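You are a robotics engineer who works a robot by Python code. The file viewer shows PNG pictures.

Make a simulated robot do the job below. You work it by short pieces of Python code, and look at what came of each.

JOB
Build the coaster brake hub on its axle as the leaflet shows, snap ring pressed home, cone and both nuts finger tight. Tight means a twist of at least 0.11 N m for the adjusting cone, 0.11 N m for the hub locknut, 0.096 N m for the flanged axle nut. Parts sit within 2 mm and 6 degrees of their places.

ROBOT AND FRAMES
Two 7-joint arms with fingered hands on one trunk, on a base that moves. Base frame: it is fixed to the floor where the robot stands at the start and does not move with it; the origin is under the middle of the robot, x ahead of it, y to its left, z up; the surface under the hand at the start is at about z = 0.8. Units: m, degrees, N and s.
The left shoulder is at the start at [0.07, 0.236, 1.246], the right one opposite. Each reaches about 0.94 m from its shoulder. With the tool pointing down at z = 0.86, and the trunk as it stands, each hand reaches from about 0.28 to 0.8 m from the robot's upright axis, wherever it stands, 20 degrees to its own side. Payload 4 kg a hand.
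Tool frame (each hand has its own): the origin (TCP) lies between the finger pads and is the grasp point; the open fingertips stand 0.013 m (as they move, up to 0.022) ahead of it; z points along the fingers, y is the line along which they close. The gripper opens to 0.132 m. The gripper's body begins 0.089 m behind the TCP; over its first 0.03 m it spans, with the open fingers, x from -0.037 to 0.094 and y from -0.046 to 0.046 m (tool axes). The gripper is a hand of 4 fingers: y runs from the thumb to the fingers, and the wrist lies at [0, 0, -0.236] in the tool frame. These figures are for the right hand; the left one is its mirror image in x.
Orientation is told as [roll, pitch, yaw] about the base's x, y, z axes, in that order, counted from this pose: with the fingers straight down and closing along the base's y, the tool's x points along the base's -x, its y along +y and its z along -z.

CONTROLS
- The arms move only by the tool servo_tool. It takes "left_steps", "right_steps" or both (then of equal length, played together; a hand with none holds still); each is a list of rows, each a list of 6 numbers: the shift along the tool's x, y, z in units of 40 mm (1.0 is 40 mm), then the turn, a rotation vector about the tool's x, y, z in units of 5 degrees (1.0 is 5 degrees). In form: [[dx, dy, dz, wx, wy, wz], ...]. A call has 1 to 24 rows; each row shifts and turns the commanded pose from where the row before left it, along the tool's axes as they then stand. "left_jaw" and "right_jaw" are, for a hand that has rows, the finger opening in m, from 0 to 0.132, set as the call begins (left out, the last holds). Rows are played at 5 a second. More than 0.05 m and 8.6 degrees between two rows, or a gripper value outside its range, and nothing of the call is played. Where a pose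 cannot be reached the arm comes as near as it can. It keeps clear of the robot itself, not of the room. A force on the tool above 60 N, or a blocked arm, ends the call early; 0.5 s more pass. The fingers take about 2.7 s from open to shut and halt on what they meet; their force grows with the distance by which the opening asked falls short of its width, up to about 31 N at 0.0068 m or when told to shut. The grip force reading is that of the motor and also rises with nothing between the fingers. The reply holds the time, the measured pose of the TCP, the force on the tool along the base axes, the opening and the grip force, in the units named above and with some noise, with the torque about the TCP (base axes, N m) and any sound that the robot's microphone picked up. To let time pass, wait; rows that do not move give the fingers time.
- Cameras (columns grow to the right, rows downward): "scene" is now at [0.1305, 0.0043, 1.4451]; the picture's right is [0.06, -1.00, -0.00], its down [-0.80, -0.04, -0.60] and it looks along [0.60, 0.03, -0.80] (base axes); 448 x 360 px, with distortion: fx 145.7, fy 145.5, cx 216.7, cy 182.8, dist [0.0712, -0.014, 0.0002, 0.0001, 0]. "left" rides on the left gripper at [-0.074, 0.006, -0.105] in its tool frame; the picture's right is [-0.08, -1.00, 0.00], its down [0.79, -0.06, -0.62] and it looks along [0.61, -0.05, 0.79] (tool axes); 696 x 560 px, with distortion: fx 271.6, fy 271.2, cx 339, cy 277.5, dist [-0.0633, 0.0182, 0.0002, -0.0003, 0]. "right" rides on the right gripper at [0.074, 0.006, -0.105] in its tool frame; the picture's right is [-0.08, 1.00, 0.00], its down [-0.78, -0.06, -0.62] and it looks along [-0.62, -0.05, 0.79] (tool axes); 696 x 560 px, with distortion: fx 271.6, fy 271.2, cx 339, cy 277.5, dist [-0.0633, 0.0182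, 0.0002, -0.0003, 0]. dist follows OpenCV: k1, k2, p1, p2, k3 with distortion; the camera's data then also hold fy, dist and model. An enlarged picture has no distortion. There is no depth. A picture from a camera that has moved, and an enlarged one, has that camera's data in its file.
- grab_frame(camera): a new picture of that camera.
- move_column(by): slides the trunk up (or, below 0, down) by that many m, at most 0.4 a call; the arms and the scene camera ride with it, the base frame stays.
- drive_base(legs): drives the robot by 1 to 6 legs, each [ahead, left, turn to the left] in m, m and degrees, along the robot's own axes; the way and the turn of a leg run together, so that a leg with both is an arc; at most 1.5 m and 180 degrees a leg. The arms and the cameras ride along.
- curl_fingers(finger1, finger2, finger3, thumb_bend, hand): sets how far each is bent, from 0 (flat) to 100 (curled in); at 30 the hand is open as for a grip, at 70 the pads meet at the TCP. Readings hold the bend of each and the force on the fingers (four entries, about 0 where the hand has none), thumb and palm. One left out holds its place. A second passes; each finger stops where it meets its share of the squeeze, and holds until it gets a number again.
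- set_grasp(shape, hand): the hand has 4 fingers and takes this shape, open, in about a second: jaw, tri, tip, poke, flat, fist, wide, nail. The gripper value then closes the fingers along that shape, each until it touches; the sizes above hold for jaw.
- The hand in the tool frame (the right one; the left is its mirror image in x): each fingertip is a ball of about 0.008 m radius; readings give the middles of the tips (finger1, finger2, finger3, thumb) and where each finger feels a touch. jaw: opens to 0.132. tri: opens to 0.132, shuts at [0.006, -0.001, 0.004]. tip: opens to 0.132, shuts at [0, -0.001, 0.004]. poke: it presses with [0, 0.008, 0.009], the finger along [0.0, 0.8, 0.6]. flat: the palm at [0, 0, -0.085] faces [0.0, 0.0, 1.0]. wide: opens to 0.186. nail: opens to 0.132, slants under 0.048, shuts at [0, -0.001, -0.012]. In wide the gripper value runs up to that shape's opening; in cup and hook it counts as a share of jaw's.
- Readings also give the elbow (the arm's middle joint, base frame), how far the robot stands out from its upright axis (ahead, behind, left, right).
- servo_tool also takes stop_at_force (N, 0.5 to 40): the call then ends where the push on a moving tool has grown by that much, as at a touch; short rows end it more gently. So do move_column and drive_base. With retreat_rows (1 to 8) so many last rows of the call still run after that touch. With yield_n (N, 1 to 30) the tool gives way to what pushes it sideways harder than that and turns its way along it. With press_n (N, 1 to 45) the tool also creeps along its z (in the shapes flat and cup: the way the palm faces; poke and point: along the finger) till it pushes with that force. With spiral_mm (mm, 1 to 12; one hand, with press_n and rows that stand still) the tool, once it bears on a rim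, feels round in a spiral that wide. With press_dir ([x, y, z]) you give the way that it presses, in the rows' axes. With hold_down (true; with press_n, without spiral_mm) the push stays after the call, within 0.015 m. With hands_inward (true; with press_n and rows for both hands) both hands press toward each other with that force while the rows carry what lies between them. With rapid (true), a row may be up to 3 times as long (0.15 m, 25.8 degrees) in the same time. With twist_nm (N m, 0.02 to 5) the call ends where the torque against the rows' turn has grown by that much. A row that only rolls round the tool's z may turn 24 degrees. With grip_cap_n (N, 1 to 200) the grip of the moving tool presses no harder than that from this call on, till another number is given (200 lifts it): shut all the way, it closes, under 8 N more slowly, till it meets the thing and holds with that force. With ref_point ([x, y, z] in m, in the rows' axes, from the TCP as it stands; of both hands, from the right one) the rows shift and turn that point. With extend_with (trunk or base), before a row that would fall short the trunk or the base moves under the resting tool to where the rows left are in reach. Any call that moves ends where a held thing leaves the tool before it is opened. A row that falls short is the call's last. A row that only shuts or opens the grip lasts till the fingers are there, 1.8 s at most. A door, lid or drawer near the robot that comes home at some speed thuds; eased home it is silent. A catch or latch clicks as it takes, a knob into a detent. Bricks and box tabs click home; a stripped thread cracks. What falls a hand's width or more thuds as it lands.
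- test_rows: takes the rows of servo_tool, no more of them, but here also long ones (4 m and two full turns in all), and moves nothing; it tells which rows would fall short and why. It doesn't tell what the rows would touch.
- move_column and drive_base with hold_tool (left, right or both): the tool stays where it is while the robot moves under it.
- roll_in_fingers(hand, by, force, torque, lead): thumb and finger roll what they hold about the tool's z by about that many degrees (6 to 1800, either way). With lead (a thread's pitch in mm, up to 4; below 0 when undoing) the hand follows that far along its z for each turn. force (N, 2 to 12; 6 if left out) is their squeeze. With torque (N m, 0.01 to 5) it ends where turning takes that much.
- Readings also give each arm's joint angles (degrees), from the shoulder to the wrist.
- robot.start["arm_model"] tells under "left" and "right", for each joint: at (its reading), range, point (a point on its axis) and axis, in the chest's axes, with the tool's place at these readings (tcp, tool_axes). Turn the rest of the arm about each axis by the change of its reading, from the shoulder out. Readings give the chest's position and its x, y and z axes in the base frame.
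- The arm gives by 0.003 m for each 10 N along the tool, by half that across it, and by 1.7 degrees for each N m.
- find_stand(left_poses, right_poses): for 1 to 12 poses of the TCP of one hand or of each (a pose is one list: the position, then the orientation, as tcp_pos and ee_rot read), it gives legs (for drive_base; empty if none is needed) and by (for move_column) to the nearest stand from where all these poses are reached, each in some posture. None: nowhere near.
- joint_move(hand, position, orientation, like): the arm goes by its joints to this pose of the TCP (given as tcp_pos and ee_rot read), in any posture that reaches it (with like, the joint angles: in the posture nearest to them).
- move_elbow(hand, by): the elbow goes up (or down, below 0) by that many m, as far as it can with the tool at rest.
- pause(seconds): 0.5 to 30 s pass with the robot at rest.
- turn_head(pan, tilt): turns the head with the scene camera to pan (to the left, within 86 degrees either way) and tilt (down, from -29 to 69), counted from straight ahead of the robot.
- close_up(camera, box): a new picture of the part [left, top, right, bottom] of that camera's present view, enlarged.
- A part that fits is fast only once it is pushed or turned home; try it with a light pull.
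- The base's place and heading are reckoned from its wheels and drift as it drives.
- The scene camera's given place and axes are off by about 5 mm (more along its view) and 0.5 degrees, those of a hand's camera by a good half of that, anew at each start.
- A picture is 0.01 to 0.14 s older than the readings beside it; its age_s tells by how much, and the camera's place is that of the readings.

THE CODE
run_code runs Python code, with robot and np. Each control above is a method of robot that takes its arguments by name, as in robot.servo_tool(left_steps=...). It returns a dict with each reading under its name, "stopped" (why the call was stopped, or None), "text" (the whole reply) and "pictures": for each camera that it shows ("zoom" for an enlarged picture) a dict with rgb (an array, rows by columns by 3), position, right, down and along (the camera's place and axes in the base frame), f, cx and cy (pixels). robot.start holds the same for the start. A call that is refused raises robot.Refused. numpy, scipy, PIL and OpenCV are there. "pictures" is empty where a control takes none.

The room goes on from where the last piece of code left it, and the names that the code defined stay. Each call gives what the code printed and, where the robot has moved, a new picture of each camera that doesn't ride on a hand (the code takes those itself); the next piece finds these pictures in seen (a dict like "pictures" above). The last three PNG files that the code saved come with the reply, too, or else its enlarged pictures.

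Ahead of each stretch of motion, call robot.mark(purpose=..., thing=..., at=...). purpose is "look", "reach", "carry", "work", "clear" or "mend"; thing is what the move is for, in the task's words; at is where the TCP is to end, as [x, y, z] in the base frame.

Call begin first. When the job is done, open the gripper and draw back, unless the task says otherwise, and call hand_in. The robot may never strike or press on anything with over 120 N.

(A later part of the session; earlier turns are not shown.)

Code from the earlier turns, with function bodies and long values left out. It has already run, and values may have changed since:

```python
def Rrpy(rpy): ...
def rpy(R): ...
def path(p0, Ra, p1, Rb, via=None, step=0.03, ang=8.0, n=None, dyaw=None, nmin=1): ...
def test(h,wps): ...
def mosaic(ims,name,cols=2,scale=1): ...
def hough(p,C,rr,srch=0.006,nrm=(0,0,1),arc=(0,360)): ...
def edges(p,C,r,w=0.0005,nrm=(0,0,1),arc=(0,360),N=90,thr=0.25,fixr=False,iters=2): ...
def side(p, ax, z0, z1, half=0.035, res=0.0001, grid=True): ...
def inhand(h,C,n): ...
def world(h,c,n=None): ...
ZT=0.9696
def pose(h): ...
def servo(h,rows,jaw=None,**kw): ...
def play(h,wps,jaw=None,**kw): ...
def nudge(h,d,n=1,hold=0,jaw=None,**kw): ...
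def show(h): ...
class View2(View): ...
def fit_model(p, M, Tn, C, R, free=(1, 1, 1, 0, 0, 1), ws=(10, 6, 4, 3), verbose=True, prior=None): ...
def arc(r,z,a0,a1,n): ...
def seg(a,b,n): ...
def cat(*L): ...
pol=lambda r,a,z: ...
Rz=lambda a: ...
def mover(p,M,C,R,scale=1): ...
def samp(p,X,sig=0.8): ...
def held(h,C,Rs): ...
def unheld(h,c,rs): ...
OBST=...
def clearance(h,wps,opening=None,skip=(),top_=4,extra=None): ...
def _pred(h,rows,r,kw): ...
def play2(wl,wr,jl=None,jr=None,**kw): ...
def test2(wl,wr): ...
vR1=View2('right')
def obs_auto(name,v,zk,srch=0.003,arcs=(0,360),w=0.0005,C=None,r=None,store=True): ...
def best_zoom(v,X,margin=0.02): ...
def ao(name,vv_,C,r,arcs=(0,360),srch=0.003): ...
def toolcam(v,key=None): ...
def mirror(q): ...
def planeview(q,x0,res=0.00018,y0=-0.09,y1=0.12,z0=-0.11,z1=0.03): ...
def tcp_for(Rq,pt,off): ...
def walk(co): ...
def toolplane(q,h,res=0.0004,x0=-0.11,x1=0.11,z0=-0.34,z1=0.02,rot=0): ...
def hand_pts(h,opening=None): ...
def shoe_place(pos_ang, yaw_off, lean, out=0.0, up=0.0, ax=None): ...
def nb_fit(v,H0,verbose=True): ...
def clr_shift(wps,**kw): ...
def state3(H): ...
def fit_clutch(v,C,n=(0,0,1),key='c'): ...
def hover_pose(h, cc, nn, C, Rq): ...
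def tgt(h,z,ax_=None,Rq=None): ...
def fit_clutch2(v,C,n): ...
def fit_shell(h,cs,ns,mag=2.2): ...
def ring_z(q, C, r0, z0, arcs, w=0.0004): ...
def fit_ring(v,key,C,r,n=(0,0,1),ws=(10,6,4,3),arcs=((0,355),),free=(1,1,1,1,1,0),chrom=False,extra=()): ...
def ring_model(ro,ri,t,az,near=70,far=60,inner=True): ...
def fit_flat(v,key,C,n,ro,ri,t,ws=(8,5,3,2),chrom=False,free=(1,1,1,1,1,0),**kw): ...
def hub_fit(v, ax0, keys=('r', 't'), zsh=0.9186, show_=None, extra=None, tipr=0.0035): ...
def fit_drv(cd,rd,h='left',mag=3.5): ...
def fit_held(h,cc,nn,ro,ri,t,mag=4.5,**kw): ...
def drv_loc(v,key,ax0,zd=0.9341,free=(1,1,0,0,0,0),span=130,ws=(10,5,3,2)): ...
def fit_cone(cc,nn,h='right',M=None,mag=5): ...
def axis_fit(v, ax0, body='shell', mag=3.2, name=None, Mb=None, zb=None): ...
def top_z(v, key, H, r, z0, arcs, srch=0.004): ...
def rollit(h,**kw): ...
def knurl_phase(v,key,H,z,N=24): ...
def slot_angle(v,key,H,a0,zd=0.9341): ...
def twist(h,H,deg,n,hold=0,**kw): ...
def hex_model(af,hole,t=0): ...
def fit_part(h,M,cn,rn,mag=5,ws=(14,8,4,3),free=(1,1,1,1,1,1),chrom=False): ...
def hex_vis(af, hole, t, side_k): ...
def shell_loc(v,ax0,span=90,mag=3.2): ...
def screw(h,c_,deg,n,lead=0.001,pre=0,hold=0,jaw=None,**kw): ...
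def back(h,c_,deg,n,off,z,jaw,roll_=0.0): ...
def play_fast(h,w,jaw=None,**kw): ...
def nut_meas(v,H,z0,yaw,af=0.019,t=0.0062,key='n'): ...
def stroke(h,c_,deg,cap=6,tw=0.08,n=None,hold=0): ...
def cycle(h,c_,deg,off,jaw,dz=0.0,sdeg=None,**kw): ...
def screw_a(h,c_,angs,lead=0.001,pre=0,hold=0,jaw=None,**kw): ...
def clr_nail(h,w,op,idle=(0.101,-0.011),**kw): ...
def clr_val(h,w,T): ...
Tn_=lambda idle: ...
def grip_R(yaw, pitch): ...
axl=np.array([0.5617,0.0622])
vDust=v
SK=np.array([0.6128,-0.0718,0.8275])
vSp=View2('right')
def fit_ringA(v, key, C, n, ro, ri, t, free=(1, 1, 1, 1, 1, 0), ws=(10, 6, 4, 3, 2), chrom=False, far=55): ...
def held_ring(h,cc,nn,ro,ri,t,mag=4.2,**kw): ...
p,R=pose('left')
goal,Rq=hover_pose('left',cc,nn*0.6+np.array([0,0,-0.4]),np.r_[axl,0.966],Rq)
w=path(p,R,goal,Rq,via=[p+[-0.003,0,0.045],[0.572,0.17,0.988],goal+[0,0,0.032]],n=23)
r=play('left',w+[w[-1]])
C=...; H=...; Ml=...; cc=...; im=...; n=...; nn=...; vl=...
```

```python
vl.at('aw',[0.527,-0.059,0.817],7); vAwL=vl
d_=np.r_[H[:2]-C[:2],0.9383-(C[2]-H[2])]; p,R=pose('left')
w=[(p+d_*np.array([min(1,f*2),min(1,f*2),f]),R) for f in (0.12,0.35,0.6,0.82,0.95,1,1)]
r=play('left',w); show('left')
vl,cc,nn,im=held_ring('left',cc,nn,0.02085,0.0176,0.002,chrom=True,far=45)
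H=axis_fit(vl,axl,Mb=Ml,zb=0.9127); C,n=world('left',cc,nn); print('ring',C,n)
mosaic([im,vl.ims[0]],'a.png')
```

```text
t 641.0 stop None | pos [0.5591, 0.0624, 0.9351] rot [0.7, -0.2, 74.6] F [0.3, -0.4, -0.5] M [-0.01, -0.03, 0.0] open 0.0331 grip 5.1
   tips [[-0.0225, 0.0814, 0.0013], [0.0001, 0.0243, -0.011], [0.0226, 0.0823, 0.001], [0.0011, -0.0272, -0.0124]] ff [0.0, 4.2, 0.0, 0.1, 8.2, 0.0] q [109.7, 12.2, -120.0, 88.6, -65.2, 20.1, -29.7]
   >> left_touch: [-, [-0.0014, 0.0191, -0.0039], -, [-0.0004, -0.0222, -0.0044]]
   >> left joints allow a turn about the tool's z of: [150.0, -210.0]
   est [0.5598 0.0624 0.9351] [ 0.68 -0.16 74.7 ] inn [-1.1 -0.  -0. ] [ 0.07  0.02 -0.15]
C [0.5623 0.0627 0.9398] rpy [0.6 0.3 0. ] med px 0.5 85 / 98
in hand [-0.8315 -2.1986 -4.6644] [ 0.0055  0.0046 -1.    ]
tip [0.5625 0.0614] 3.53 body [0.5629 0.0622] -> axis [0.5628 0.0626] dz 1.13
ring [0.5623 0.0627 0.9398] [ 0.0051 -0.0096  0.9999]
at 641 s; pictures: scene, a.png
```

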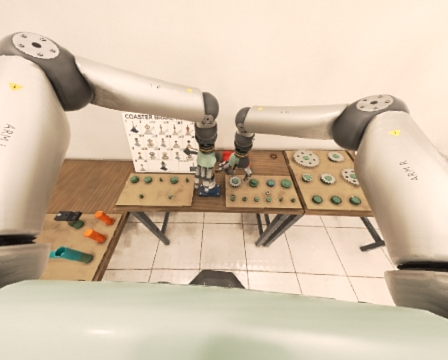

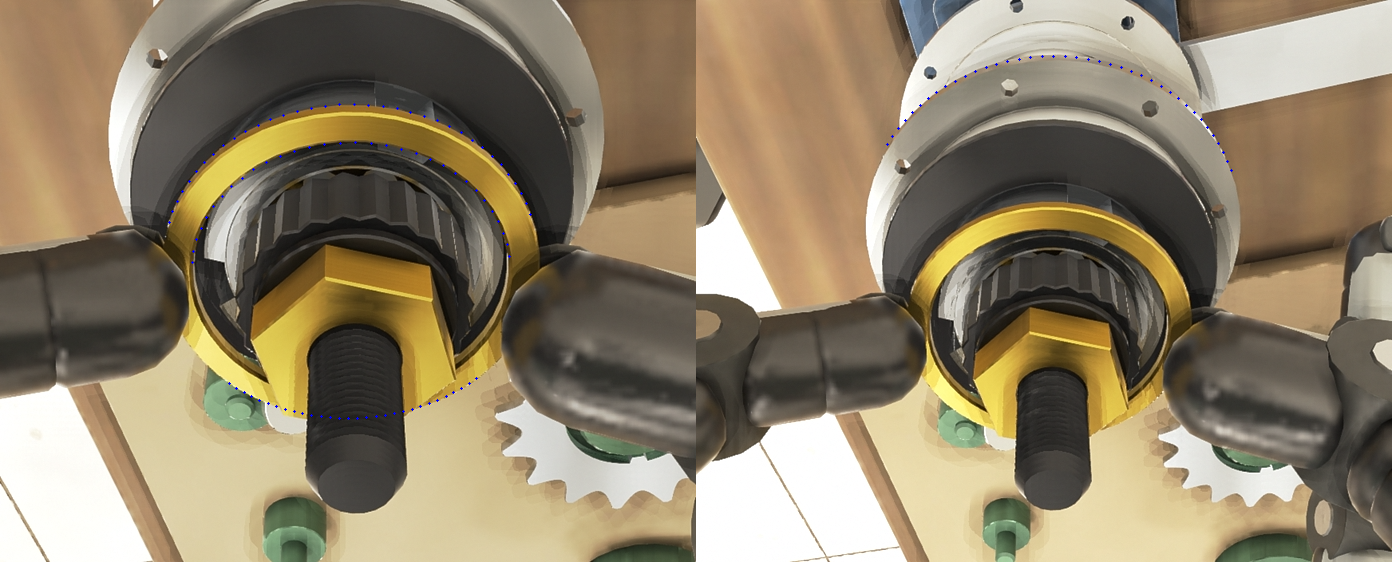

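```python
p,R=pose('left'); w=[(p+[0.0005,0.0001,-dz],R) for dz in (0.0008,0.002,0.0032,0.0045,0.006,0.0072)]
r=play('left',w,stop_at_force=2.5); show('left')
vl,cc2,nn2,im=held_ring('left',cc,nn,0.02085,0.0176,0.002,chrom=True,far=45)
mosaic([im,vl.c('r')],'a.png')
```

```text
t 642.5 stop None | pos [0.5601, 0.0615, 0.9283] rot [0.7, -0.1, 74.6] F [-0.4, -1.1, 0.4] M [0.03, 0.01, 0.0] open 0.0331 grip 5.0
   tips [[-0.0225, 0.0814, 0.0013], [0.0001, 0.0243, -0.011], [0.0226, 0.0823, 0.001], [0.0011, -0.0272, -0.0124]] ff [0.0, 4.4, 0.1, 0.0, 8.7, 0.0] q [108.9, 12.1, -120.2, 88.2, -64.8, 19.5, -29.9]
   >> left_touch: [-, [-0.0009, 0.0192, -0.0039], -, [-0.001, -0.0216, -0.004]]
   >> left joints allow a turn about the tool's z of: [150.0, -210.0]
   est [0.5604 0.0623 0.928 ] [ 0.69 -0.13 74.7 ] inn [-0.3 -1.1  0.4] [-0.04  0.02 -0.15]
C [0.5626 0.0628 0.9328] rpy [-0.7  0.9 -0. ] med px 0.53 76 / 98
in hand [-0.9575 -2.0947 -4.7531] [-0.0177 -0.0005 -0.9998]
at 642 s; pictures: scene, a.png
```

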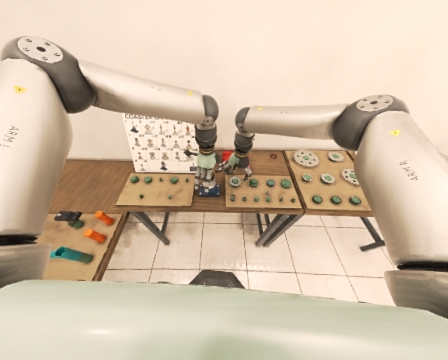

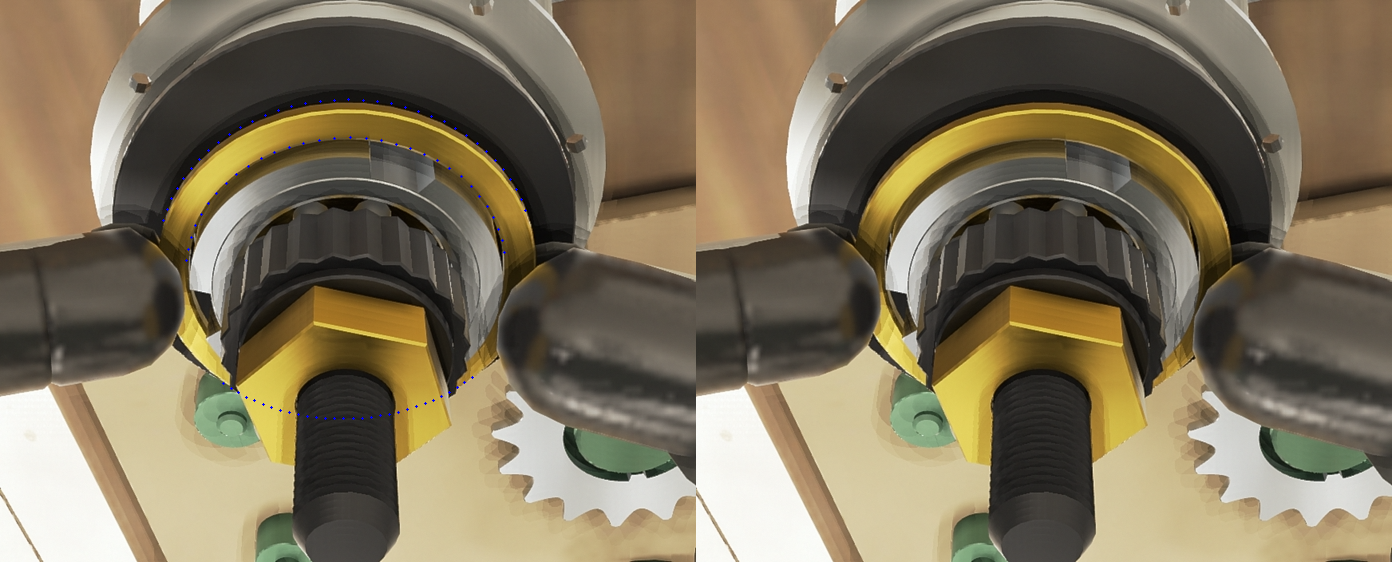

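```python
r=nudge('left',[0,0,-0.002],2,stop_at_force=2.5); show('left')
robot.mark(purpose='clear',thing='spacer ring',at=[0.56,0.063,0.95])
p,R=pose('left'); r=play('left',[(p,R),(p+[0,0,0.003],R),(p+[0,0,0.012],R),(p+[0,0,0.026],R)],0.047); show('left')
vl=View2('left'); H=axis_fit(vl,axl,Mb=Ml,zb=0.9127); vl.at('d',np.r_[H[:2],0.926],4.8)
top_z(vl,'d',H,0.02085,0.925,[(75-60,75+60)]); top_z(vl,'d',H,0.0176,0.925,[(75+10,75+60)]); top_z(vl,'d',H,0.027,0.9235,[(75-50,75+50)])
print('slot',slot_angle(vl,'d',H,60))
mosaic([vl.c('d'),side(vl.c('d'),H[:2]+0.019*np.array([np.cos(1.31),np.sin(1.31)]),0.912,0.945,half=0.022,res=0.000065)],'a.png')
```

```text
t 643.1 stop None | pos [0.5612, 0.0622, 0.9248] rot [0.7, -0.1, 74.6] F [-0.7, -1.4, 0.8] M [0.0, 0.01, -0.01] open 0.0331 grip 5.3
   tips [[-0.0225, 0.0814, 0.0013], [0.0001, 0.0243, -0.011], [0.0226, 0.0823, 0.001], [0.0011, -0.0272, -0.0124]] ff [0.0, 4.6, 0.1, 0.1, 9.0, 0.0] q [108.7, 12.2, -120.3, 88.2, -64.7, 19.4, -29.9]
   >> left_touch: [-, [-0.0004, 0.0182, -0.0042], -, [-0.0006, -0.0215, -0.0039]]
   >> left joints allow a turn about the tool's z of: [150.0, -210.0]
   est [0.5605 0.0624 0.9259] [ 0.7  -0.11 74.7 ] inn [ 0.9 -0.2 -1.3] [-0.02  0.01 -0.14]
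t 645.4 stop None | pos [0.5586, 0.0629, 0.952] rot [0.6, -0.1, 74.7] F [-0.4, 0.2, -0.3] M [-0.01, -0.01, 0.02] open 0.048 grip 0.1
   tips [[-0.0232, 0.1027, -0.0119], [0.0006, 0.0311, -0.012], [0.0227, 0.0997, -0.0102], [-0.0003, -0.0327, -0.0122]] ff [0.0, 0.1, 0.1, 0.0, 0.1, 0.0] q [111.1, 12.6, -119.0, 88.9, -66.6, 21.3, -29.9]
   >> left joints allow a turn about the tool's z of: [160.0, -210.0]
   est [0.5601 0.0625 0.9519] [ 0.67 -0.11 74.7 ] inn [-1.9  0.5  0.1] [-0.04 -0.09  0.  ]
tip [0.5626 0.0616] 3.52 body [0.563  0.0618] -> axis [0.5629 0.0621] dz 0.61
z candidates [(0.92485, 11.91), (0.9259, 6.63)]
z candidates [(0.9246, 5.29), (0.9279, 5.28), (0.92315, 4.81)]
z candidates [(0.92215, 7.02), (0.92055, 5.58)]
slot 83.25
at 645 s; pictures: scene, a.png
```

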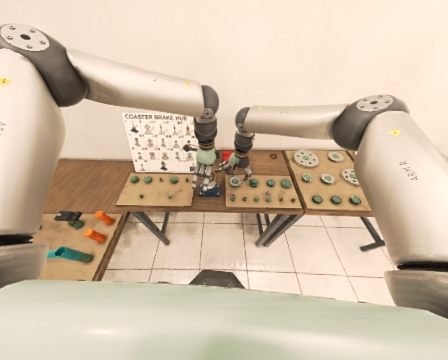

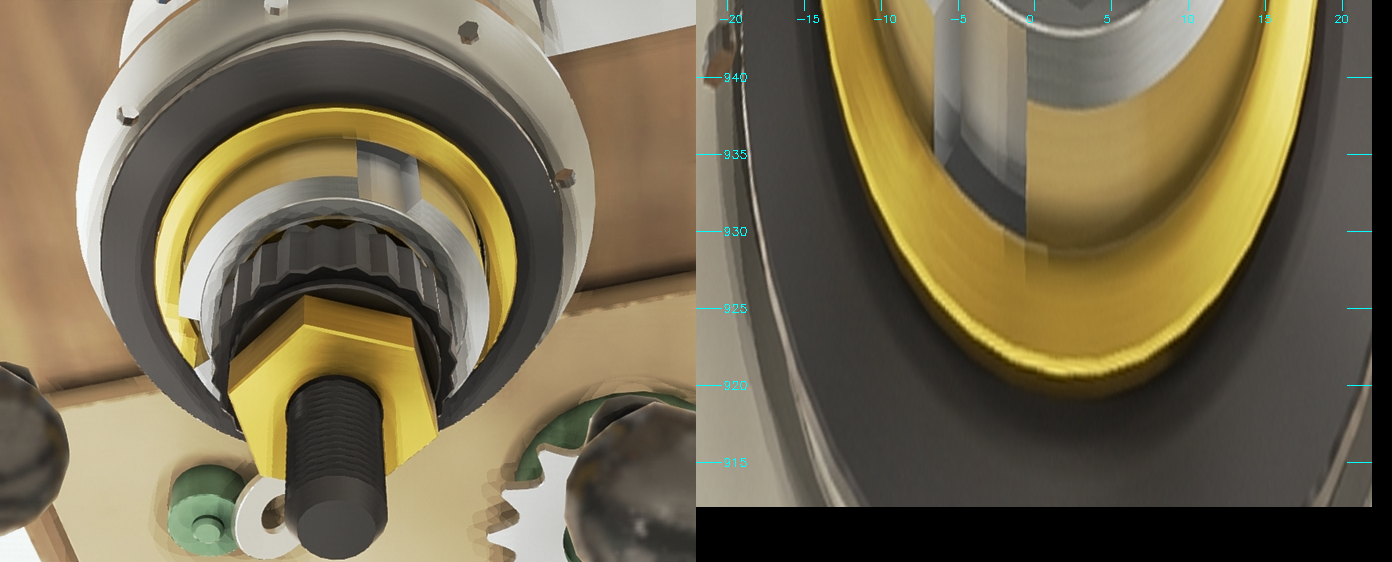

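```python
OBST['hubsp']=('c',np.array([0.5616,0.0613]),0.021,0.92,0.9255); OBST['spacer']=('c',np.array([0.604,0.399]),0.0195,0.8,0.824)
vSp.at('sp2',SK,6)
for z in (0.822,0.825,0.828,0.831):
    out=[]
    for vv_,key in ((vSp,'sp2'),(vDust,'sp'),(vR1,'sprocket')):
        q=vv_.c(key); o=q['position']; C0=o+(np.array([0.6128,-0.072,0.828])-o)*(z-o[2])/(0.828-o[2])
        az=np.degrees(np.arctan2(*(o[:2]-C0[:2])[::-1]))
        C,r_=hough(q,C0,(0.0168,0.0186),srch=0.002); e=edges(q,C,r_,w=0.0003); out.append((e['C'][:2].round(4).tolist(),round(e['r']*1000,2)))
    print(z,out)
vSp.at('e',[0.583,-0.060,0.824],6)
mosaic([vSp.c('sp2'),vSp.c('e')],'a.png')
```

```text
0.822 [([0.6155, -0.0719], np.float64(18.39)), ([0.6159, -0.0748], np.float64(18.09)), ([0.6174, -0.0721], np.float64(17.92))]
0.825 [([0.6141, -0.0714], np.float64(18.03)), ([0.6144, -0.0735], np.float64(17.85)), ([0.6153, -0.0721], np.float64(17.74))]
0.828 [([0.6128, -0.0709], np.float64(17.67)), ([0.6129, -0.0722], np.float64(17.62)), ([0.6131, -0.072], np.float64(17.56))]
0.831 [([0.6114, -0.0704], np.float64(17.31)), ([0.6114, -0.0709], np.float64(17.38)), ([0.611, -0.072], np.float64(17.39))]
at 645 s; pictures: a.png
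```

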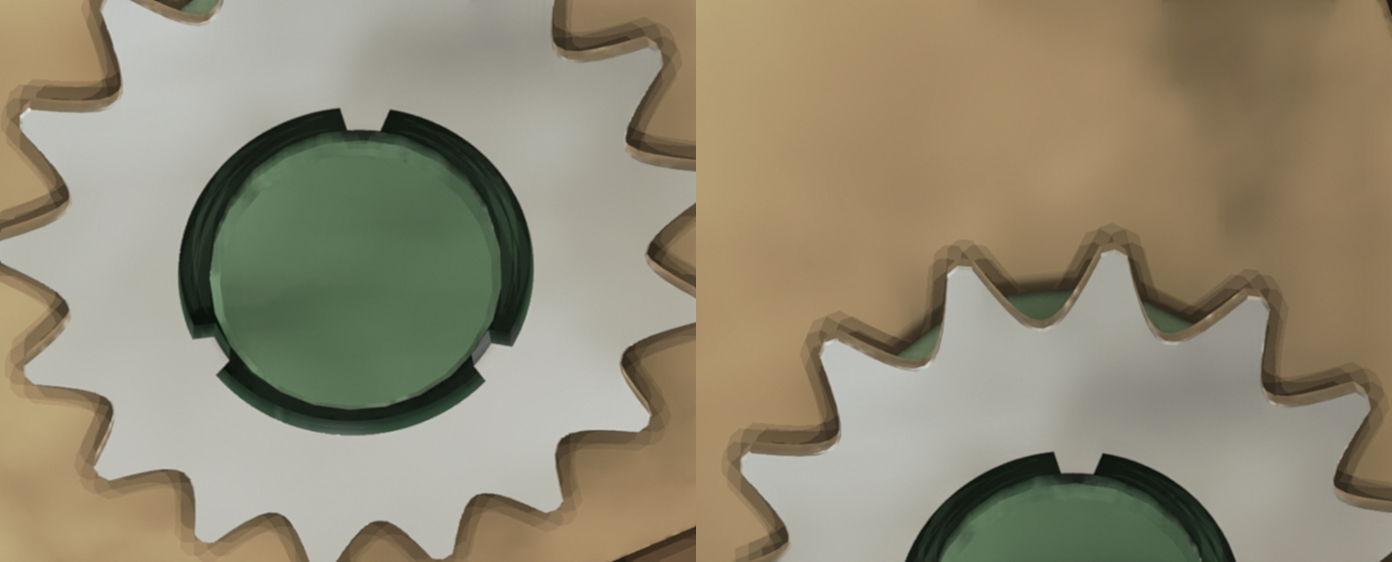

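```python
q=vSp.c('sp'); SK=np.array([0.6121,-0.0707,0.8295])
th=np.radians(np.arange(0,360,0.5)); rr=np.arange(0.024,0.040,0.00005)
X=SK+rr[None,:,None]*np.c_[np.cos(th),np.sin(th),0*th][:,None,:]; I=samp(q,X)
bl=I[...,2]; m=(bl>0.5*(np.median(bl[:,:20])+np.median(bl[:,-20:])))
ro=np.array([rr[np.argmin(row)] for row in m])
F=np.fft.rfft(ro); ph=-np.degrees(np.angle(F[16]))/16; print('tooth phase',ph%22.5,'ecc',(F[1]/360).real*1000,-(F[1]/360).imag*1000,'r',ro.min(),ro.max())
prof=np.array([np.median([np.interp((ph+a+22.5*k)%360,np.degrees(th),ro) for k in range(16)]) for a in np.arange(-11.25,11.3,0.75)]); print((prof*1000).round(1))
q2=vSp.c('sp2'); X=SK+0.0166*np.c_[np.cos(th),np.sin(th),0*th]; b=samp(q2,X)[:,2]; on=b>0.5*(b.max()+np.median(b)); 
ed=np.degrees(th)[np.where(on!=np.roll(on,1))[0]]; print('tab edges',ed)
for a in (31.7,151.7,271.7):
    r2=np.arange(0.013,0.018,0.00005); X=SK+r2[:,None]*np.array([np.cos(np.radians(a)),np.sin(np.radians(a)),0]); b=samp(q2,X)[:,2]; print(a,r2[np.where(b<0.85*b[-1])[0].max()])
```

```text
tooth phase 13.483803182019791 ecc -0.17868894082546807 -0.18601438192628195 r 0.028250000000000122 0.03545000000000033
[28.4 28.5 28.6 28.8 29.1 29.5 29.9 30.3 30.9 31.6 32.4 33.2 34.1 34.7 35.  35.  35.  34.8 34.1 33.1 32.3 31.6 30.9 30.3 29.8 29.4 29.1 28.8 28.6 28.5 28.4]
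tab edges [ 26.5  40.  146.  159.5 266.  280. ]
31.7 0.015499999999999984
151.7 0.015449999999999985
271.7 0.015399999999999985
at 645 s; pictures: none, as the robot has not moved
```

```python
def spro_model():
    # object frame: tooth tip at 13.5 deg, tabs at 33/153/273 (as it lies now)
    aa=np.arange(-11.25,11.3,0.75); L=[]
    for k in range(16):
        for i in (5,8,10,12,18,20,22,25):
            a0=13.5+22.5*k; P_=[np.array(pol(prof[j],a0+aa[j],0)) for j in (i-1,i,i+1)]; t=P_[2]-P_[0]; L.append((P_[1][None],(t/np.linalg.norm(t))[None]))
    return cat(*L)
MT=spro_model()
MB=cat(*[arc(0.0175,0,a+11,a+109,16) for a in (33,153,273)]); MTab=cat(*[seg(pol(0.0157,a+s*7.1,0),pol(0.0172,a+s*6.6,0),4) for a in (33,153,273) for s in (-1,1)])
def fit_spro(v,key,C,Rr,free=(1,1,1,1,1,1),ws=(8,5,3,2),bore=True,skip=None):
    q=v.c(key); o=Rr.T@(q['position']-C); M=[]
    # teeth: only edges whose wall is hidden from the camera
    P_,T_=MT; N_=np.cross(T_,[0,0,1]); k=((o-P_)*N_).sum(1)<-0.005
    if skip is not None: k&=~skip(C+P_@Rr.T)
    M.append((P_[k],T_[k]))
    if bore:
        P_,T_=MB; N_=-np.cross(T_,[0,0,1]); k=((o-P_)*N_).sum(1)<0.01; M.append((P_[k],T_[k]))
    M=cat(*M); C,Rr=fit_model(q,*M,C,Rr,free=free,ws=ws); return C,Rr,mover(q,M[0],C,Rr)
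SK,RK,im0=fit_spro(vSp,'sp',SK,np.eye(3),free=(1,1,0,0,0,1))
Rs_=Rrpy([1.2,0,-20.3+np.degrees(np.arctan2(RK[1,0],RK[0,0]))]); gR=tcp_for(Rs_,SK,[0,-0.001,0.0030])
p,R=pose('right'); wr=path(p,R,gR,Rs_,n=10)
p,R=pose('left'); pk=np.array([0.556,0.262,0.985]); wl=path(p,R,pk,Rrpy([0,0,90]),via=[p+[0,0,0.042]],n=10)
clearance('left',wl); clearance('right',wr,skip=('sprocket',)); test2(wl,wr); mosaic([im0],'a.png',cols=1)
```

```text
C [ 0.6121 -0.0709  0.8295] rpy [0. 0. 0.] med px 0.03 94 / 94
clear: [('axle', np.float64(18.3), 0, 'ttip'), ('hubnut', np.float64(24.8), 0, 'ttip'), ('hubcone', np.float64(29.2), 0, 'ttip'), ('hubdrv', np.float64(38.2), 0, 'ttip')]
clear: [('matR', np.float64(9.9), 9, 'ttip'), ('arm', np.float64(12.3), 9, 'idletip'), ('table', np.float64(17.9), 9, 'ttip'), ('shellpin', np.float64(22.6), 9, 'thumb')]
    ['every row is in reach']
at 645 s; pictures: scene, a.png
```

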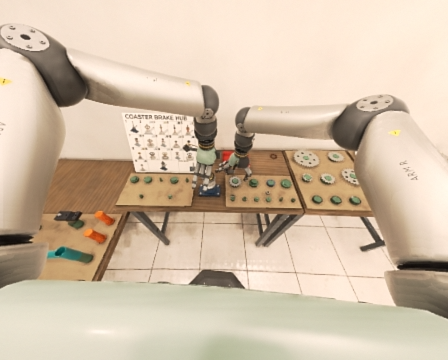

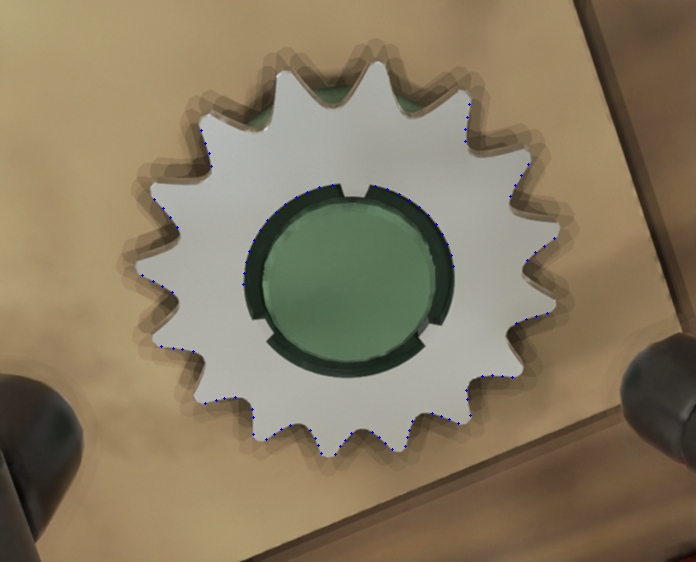

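```python
robot.mark(purpose='reach',thing='sprocket',at=list(gR))
r=play2(wl+[wl[-1]],wr); show('right')
v=View2('right'); v.at('sp',SK,2.8); C,Rr,im=fit_spro(v,'sp',SK,RK,free=(1,1,1,0,0,1))
cn,rn=held('right',C,Rr); print('in hand',cn*1000,'gap angle vs tool y',np.degrees(np.arctan2(*(rn@pol(1,69.75,0))[:2])))
mosaic([im,v.full],'a.png')
```

```text
t 648.1 stop None | pos [0.6119, -0.0695, 0.8326] rot [1.2, 0.0, -20.7] F [-0.6, -0.7, -0.5] M [0.02, 0.05, 0.03] open 0.0752 grip 0.0
   tips [[0.0231, 0.1012, -0.011], [-0.0005, 0.044, 0.0048], [-0.0227, 0.1009, -0.0108], [-0.0003, -0.048, 0.0041]] ff [0.0, 0.1, 0.0, 0.1, 0.1, 0.0] q [93.2, 9.4, -117.4, 68.5, -64.5, 12.6, 82.0]
   >> left joints allow a turn about the tool's z of: [140.0, -210.0]
   >> right joints allow a turn about the tool's z of: [100.0, -270.0]
   est [ 0.6122 -0.0698  0.8325] [  1.2    0.   -20.44] inn [-0.5  0.5  0.1] [ 0.    0.   -0.43]
C [ 0.6119 -0.0716  0.8298] rpy [0.  0.  0.2] med px 0.03 93 / 93
in hand [-0.714  -2.0709  2.7417] gap angle vs tool y 0.45060663863628686
at 648 s; pictures: scene, a.png
```

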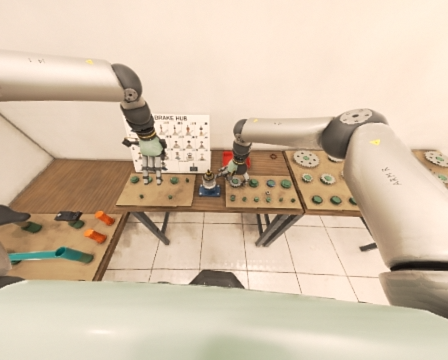

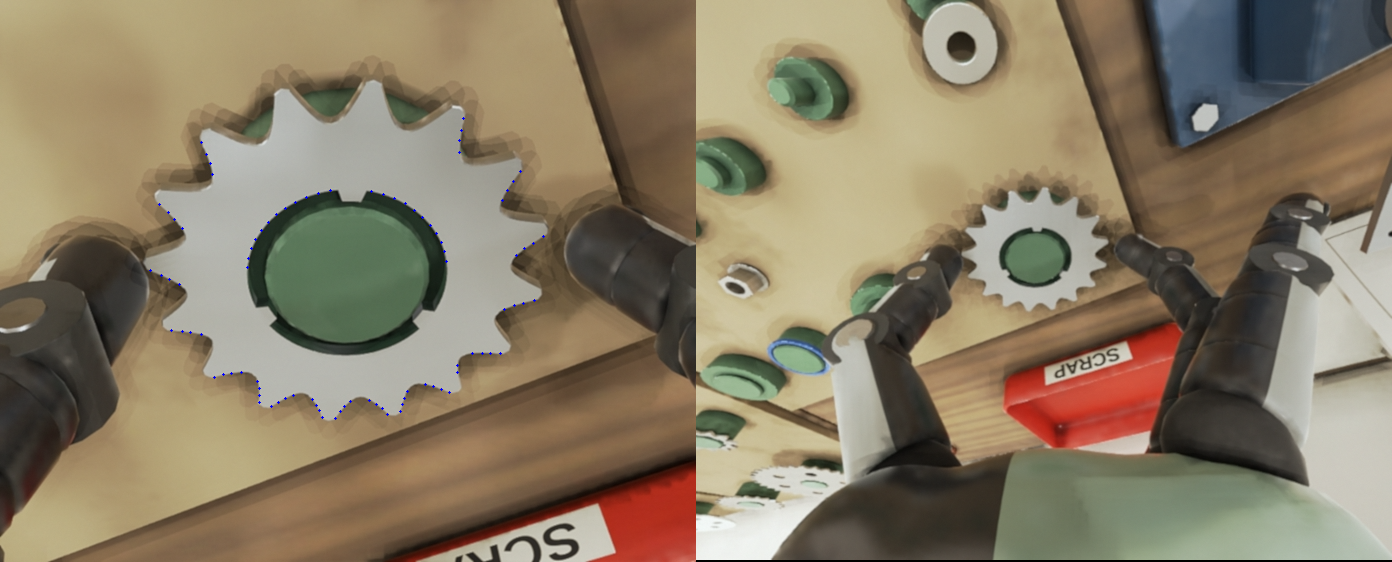

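```python
v.at('aw',[0.527,-0.059,0.817],6); vAwR=v
r=servo('right',[[-0.0007/0.04,-0.0008/0.04,-0.0002/0.04,0,0,0]]+[np.zeros(6)]*4,0.053,grip_cap_n=8); show('right')
def held_spro(cn,rn,mag=2.8,**kw):
    v=View2('right'); C,Rr=unheld('right',cn,rn); v.at('sp',C,mag); p,R=pose('right')
    def sk(X): Y=(X-p)@R; return (abs(Y[:,1])>0.027)&(Y[:,0]<0.009)&(Y[:,0]>-0.017)
    C,Rr,im=fit_spro(v,'sp',C,Rr,skip=sk,**kw); cn,rn=held('right',C,Rr); print('in hand',cn*1000,rn[:,2]); return v,cn,rn,im
cn,rn=held('right',C,Rr); v,cn,rn,im=held_spro(cn,rn,ws=(12,8,5,3,2)); mosaic([im,v.full],'a.png')
```

```text
t 649.6 stop None | pos [0.6122, -0.0708, 0.8337] rot [1.2, 0.0, -20.7] F [-0.1, -0.9, 0.5] M [0.01, -0.03, 0.0] open 0.0622 grip 8.4
   tips [[0.0233, 0.0882, -0.0005], [-0.0005, 0.0379, 0.0045], [-0.0232, 0.0894, -0.0019], [0.0001, -0.0414, 0.0039]] ff [0.1, 7.6, 0.0, 0.0, 7.6, 0.0] q [93.2, 9.5, -117.4, 68.5, -64.5, 12.6, 81.9]
   >> right_touch: [-, [-0.0001, 0.0331, 0.0047], -, [-0.0001, -0.0351, 0.0039]]
   >> right joints allow a turn about the tool's z of: [100.0, -270.0]
   est [ 0.6123 -0.0705  0.833 ] [  1.18   0.04 -20.57] inn [-0.1 -0.4  0.9] [ 0.01 -0.06 -0.18]
C [ 0.6121 -0.0713  0.8301] rpy [0.  0.4 0.3] med px 0.04 78 / 78
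in hand [-0.42   -1.126   2.8804] [-0.0061  0.0223 -0.9997]
at 650 s; pictures: scene, a.png
```

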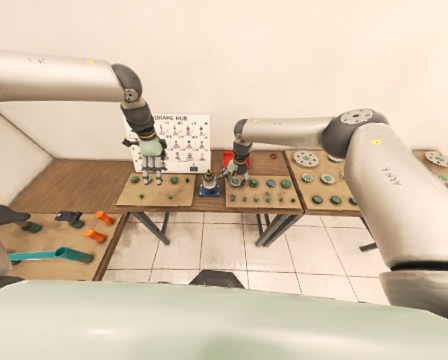

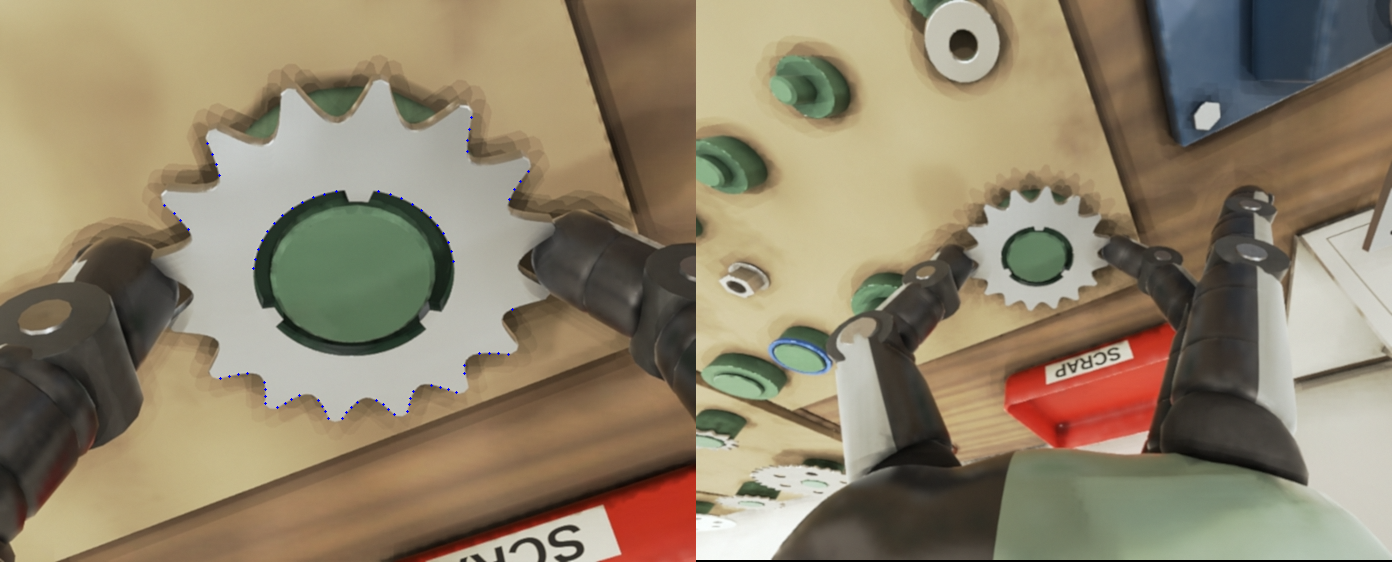

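```python
robot.mark(purpose='carry',thing='sprocket',at=[0.5616,0.063,0.931])
p,R=pose('right'); w=[(p+[0,0,dz],R) for dz in (0.0015,0.004,0.008,0.014,0.021)]
r=play('right',w); show('right')
v,cn,rn,im=held_spro(cn,rn); mosaic([im,v.full],'a.png')
SL=60.0
def spro_goal(z,ax_,sl): 
    Rq=Rz(sl-33.0)@rn.T; return np.r_[ax_[:2],z]-Rq@cn,Rq
goal,Rq=spro_goal(0.966,axl,SL); print(goal,rpy(Rq))
p,R=pose('right'); w=path(p,R,goal,Rq,via=[p+[0,0,0.06],[0.600,-0.045,1.0],goal+[0,0,0.04]],n=23)
a_=np.linspace(0,2*np.pi,60); RP=np.concatenate([np.c_[r_*np.cos(a_),r_*np.sin(a_),0*a_+0.0015]+cn for r_ in (0.035,0.026,0.0175)])
clearance('right',w,None,skip=('sprocket',),extra=(RP,np.full(len(RP),0.0015)),top_=5); test('right',w)
print(np.array([q_ for q_,_ in w])[-7:])
```

```text
t 651.2 stop None | pos [0.6123, -0.0709, 0.8545] rot [1.2, 0.0, -20.7] F [0.2, -0.3, -0.5] M [0.02, -0.03, -0.03] open 0.0622 grip 7.7
   tips [[0.0236, 0.0844, 0.0013], [-0.0005, 0.0379, 0.0045], [-0.0226, 0.0784, 0.0047], [0.0001, -0.0414, 0.0039]] ff [0.0, 7.5, 0.1, 0.1, 7.7, 0.0] q [95.1, 10.3, -116.2, 70.0, -66.3, 13.2, 82.2]
   >> right_touch: [-, [-0.0002, 0.0332, 0.0051], -, [0.0005, -0.035, 0.0031]]
   >> right joints allow a turn about the tool's z of: [100.0, -270.0]
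   est [ 0.6121 -0.0703  0.8541] [  1.18   0.05 -20.64] inn [ 0.2 -0.7  0.5] [ 0.01 -0.07 -0.08]
C [ 0.6123 -0.0713  0.8513] rpy [0.1 0.5 0.2] med px 0.03 78 / 78
in hand [-0.4482 -1.1478  2.9538] [-0.0074  0.0214 -0.9997]
[0.5611 0.0632 0.969 ] [ 1.2272 -0.4247  6.1166]
clear: [('axle', np.float64(10.1), 22, 'load'), ('hubnut', np.float64(11.8), 22, 'load'), ('hubcone', np.float64(17.3), 22, 'load'), ('hubshell', np.float64(21.9), 5, 'idletip'), ('hubdust', np.float64(23.3), 6, 'idletip')]
every row is in reach
right fingertips at the last pose, as now bent (base frame): [[0.528, 0.145, 0.969], [0.556, 0.101, 0.964], [0.574, 0.145, 0.967], [0.564, 0.022, 0.964]]
[[0.5734 0.0291 1.0053]
 [0.5691 0.041  1.0049]
 [0.5651 0.0522 1.0031]
 [0.5624 0.0598 0.9957]
 [0.5613 0.0626 0.986 ]
 [0.5611 0.0632 0.977 ]
 [0.5611 0.0632 0.969 ]]
at 651 s; pictures: scene, a.png
```

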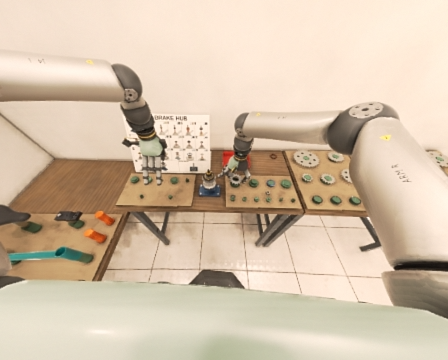

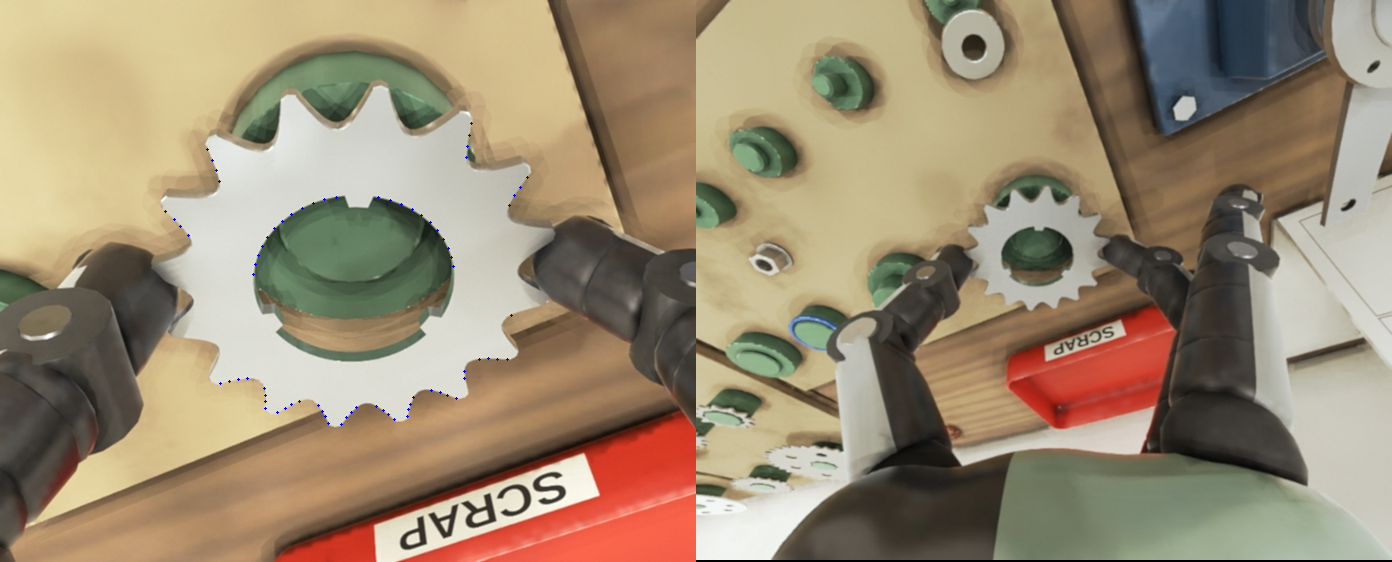

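```python
r=play('right',w+[w[-1]]); show('right')
if not r['stopped']:
    v,cn,rn,im=held_spro(cn,rn,bore=False)
    Md=cat(arc(0.032,0,186-35,186+35,30))
    H=axis_fit(v,axl,Mb=Md,zb=0.9127); C,Rr=unheld('right',cn,rn); print('sprocket',C,Rr[:,2],'tabs',33+np.degrees(np.arctan2(Rr[1,0],Rr[0,0])))
    vl=View2('left'); vl.at('h',np.r_[axl,0.94],5)
    mosaic([im,v.ims[0],vl.c('h'),vl.full],'a.png')
```

```text
t 656.3 stop None | pos [0.5597, 0.064, 0.9689] rot [1.0, -0.6, 5.9] F [-1.4, -0.4, -0.4] M [-0.02, -0.03, 0.01] open 0.0622 grip 8.1
   tips [[0.0236, 0.0844, 0.0013], [-0.0005, 0.0379, 0.0045], [-0.0226, 0.0784, 0.0047], [0.0001, -0.0414, 0.0039]] ff [0.0, 7.7, 0.1, 0.1, 7.6, 0.0] q [109.5, -4.0, -114.3, 74.2, -68.9, 25.2, 73.0]
   >> right_touch: [-, [-0.0012, 0.0331, 0.005], -, [-0.0001, -0.0345, 0.0041]]
   >> right joints allow a turn about the tool's z of: [100.0, -270.0]
   est [0.5602 0.0637 0.9689] [ 1.07 -0.55  5.97] inn [-1.4  0.8 -0.1] [-0.21 -0.2  -0.22]
C [0.5605 0.063  0.9663] rpy [-0.2  0.1 26.9] med px 0.06 52 / 55
in hand [-0.2446 -1.1249  2.7506] [-0.0093  0.0222 -0.9997]
tip [0.5617 0.0624] 3.53 body [0.5619 0.0625] -> axis [0.5619 0.0624] dz -0.38
sprocket [0.5605 0.063  0.9663] [-0.0003  0.0028  1.    ] tabs 59.90188852474306
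at 656 s; pictures: scene, a.png
```

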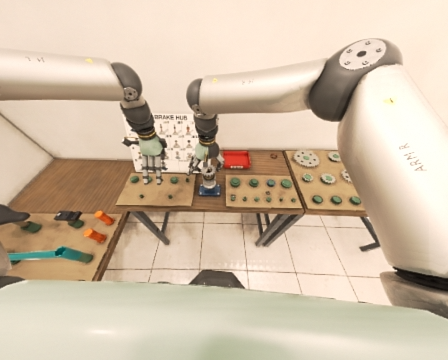

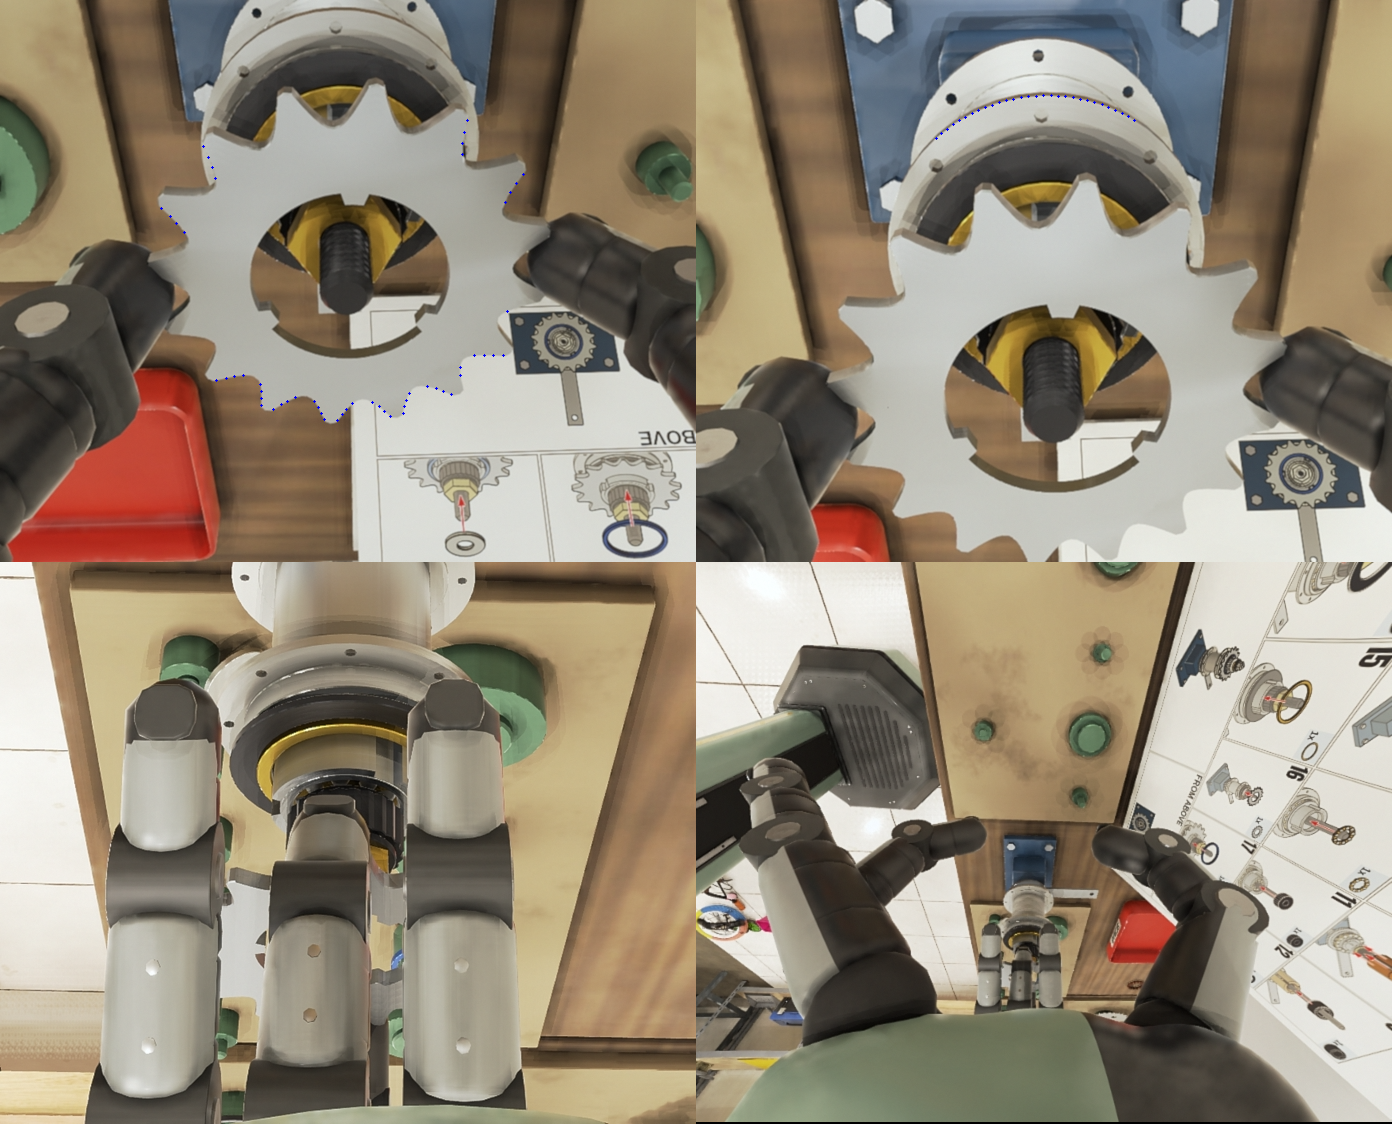

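```python
d_=np.r_[H[:2]-C[:2],0.9392-(C[2]-H[2])]; p,R=pose('right')
w=[(p+d_*np.array([min(1,f*3),min(1,f*3),f]),R) for f in (0.12,0.35,0.6,0.82,0.95,1,1)]
r=play('right',w); show('right')
v,cn,rn,im=held_spro(cn,rn,bore=False); C,Rr=unheld('right',cn,rn)
v.at('t',np.r_[axl,ZT],6); qt=v.c('t'); Ct,_=hough(qt,np.r_[axl,ZT],(0.0034,0.0036),srch=0.0025); et=edges(qt,Ct,0.0035,w=0.0003); print('tip',et['C'])
print('sprocket',C,Rr[:,2],'tabs',33+np.degrees(np.arctan2(Rr[1,0],Rr[0,0])))
v.at('g',C,6); vl=View2('left'); vl.at('h',np.r_[axl,0.935],6)
mosaic([im,v.c('g'),vl.c('h')],'a.png')
```

```text
t 657.8 stop None | pos [0.5608, 0.0629, 0.9405] rot [1.0, -0.6, 5.9] F [0.3, 0.5, -0.4] M [0.01, 0.0, 0.03] open 0.0622 grip 8.1
   tips [[0.0236, 0.0844, 0.0013], [-0.0005, 0.0379, 0.0045], [-0.0226, 0.0784, 0.0047], [0.0001, -0.0414, 0.0039]] ff [0.0, 7.5, 0.1, 0.0, 7.6, 0.0] q [106.7, -4.3, -115.3, 73.4, -67.4, 23.0, 72.9]
   >> right_touch: [-, [0.0, 0.0324, 0.0057], -, [0.0001, -0.0354, 0.0038]]
   >> right joints allow a turn about the tool's z of: [110.0, -270.0]
   est [0.5613 0.0633 0.9412] [ 1.07 -0.56  5.95] inn [-0.8 -0.6 -1.1] [-0.1  -0.08 -0.08]
C [0.5618 0.0622 0.9388] rpy [-0.3  0.  26.8] med px 0.03 51 / 55
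in hand [-0.1377 -1.0983  2.6583] [-0.0078  0.0245 -0.9997]
tip [0.5614 0.0617 0.9696]
sprocket [0.5618 0.0622 0.9388] [-0.0026  0.0055  1.    ] tabs 59.7862503266348
at 658 s; pictures: scene, a.png
```

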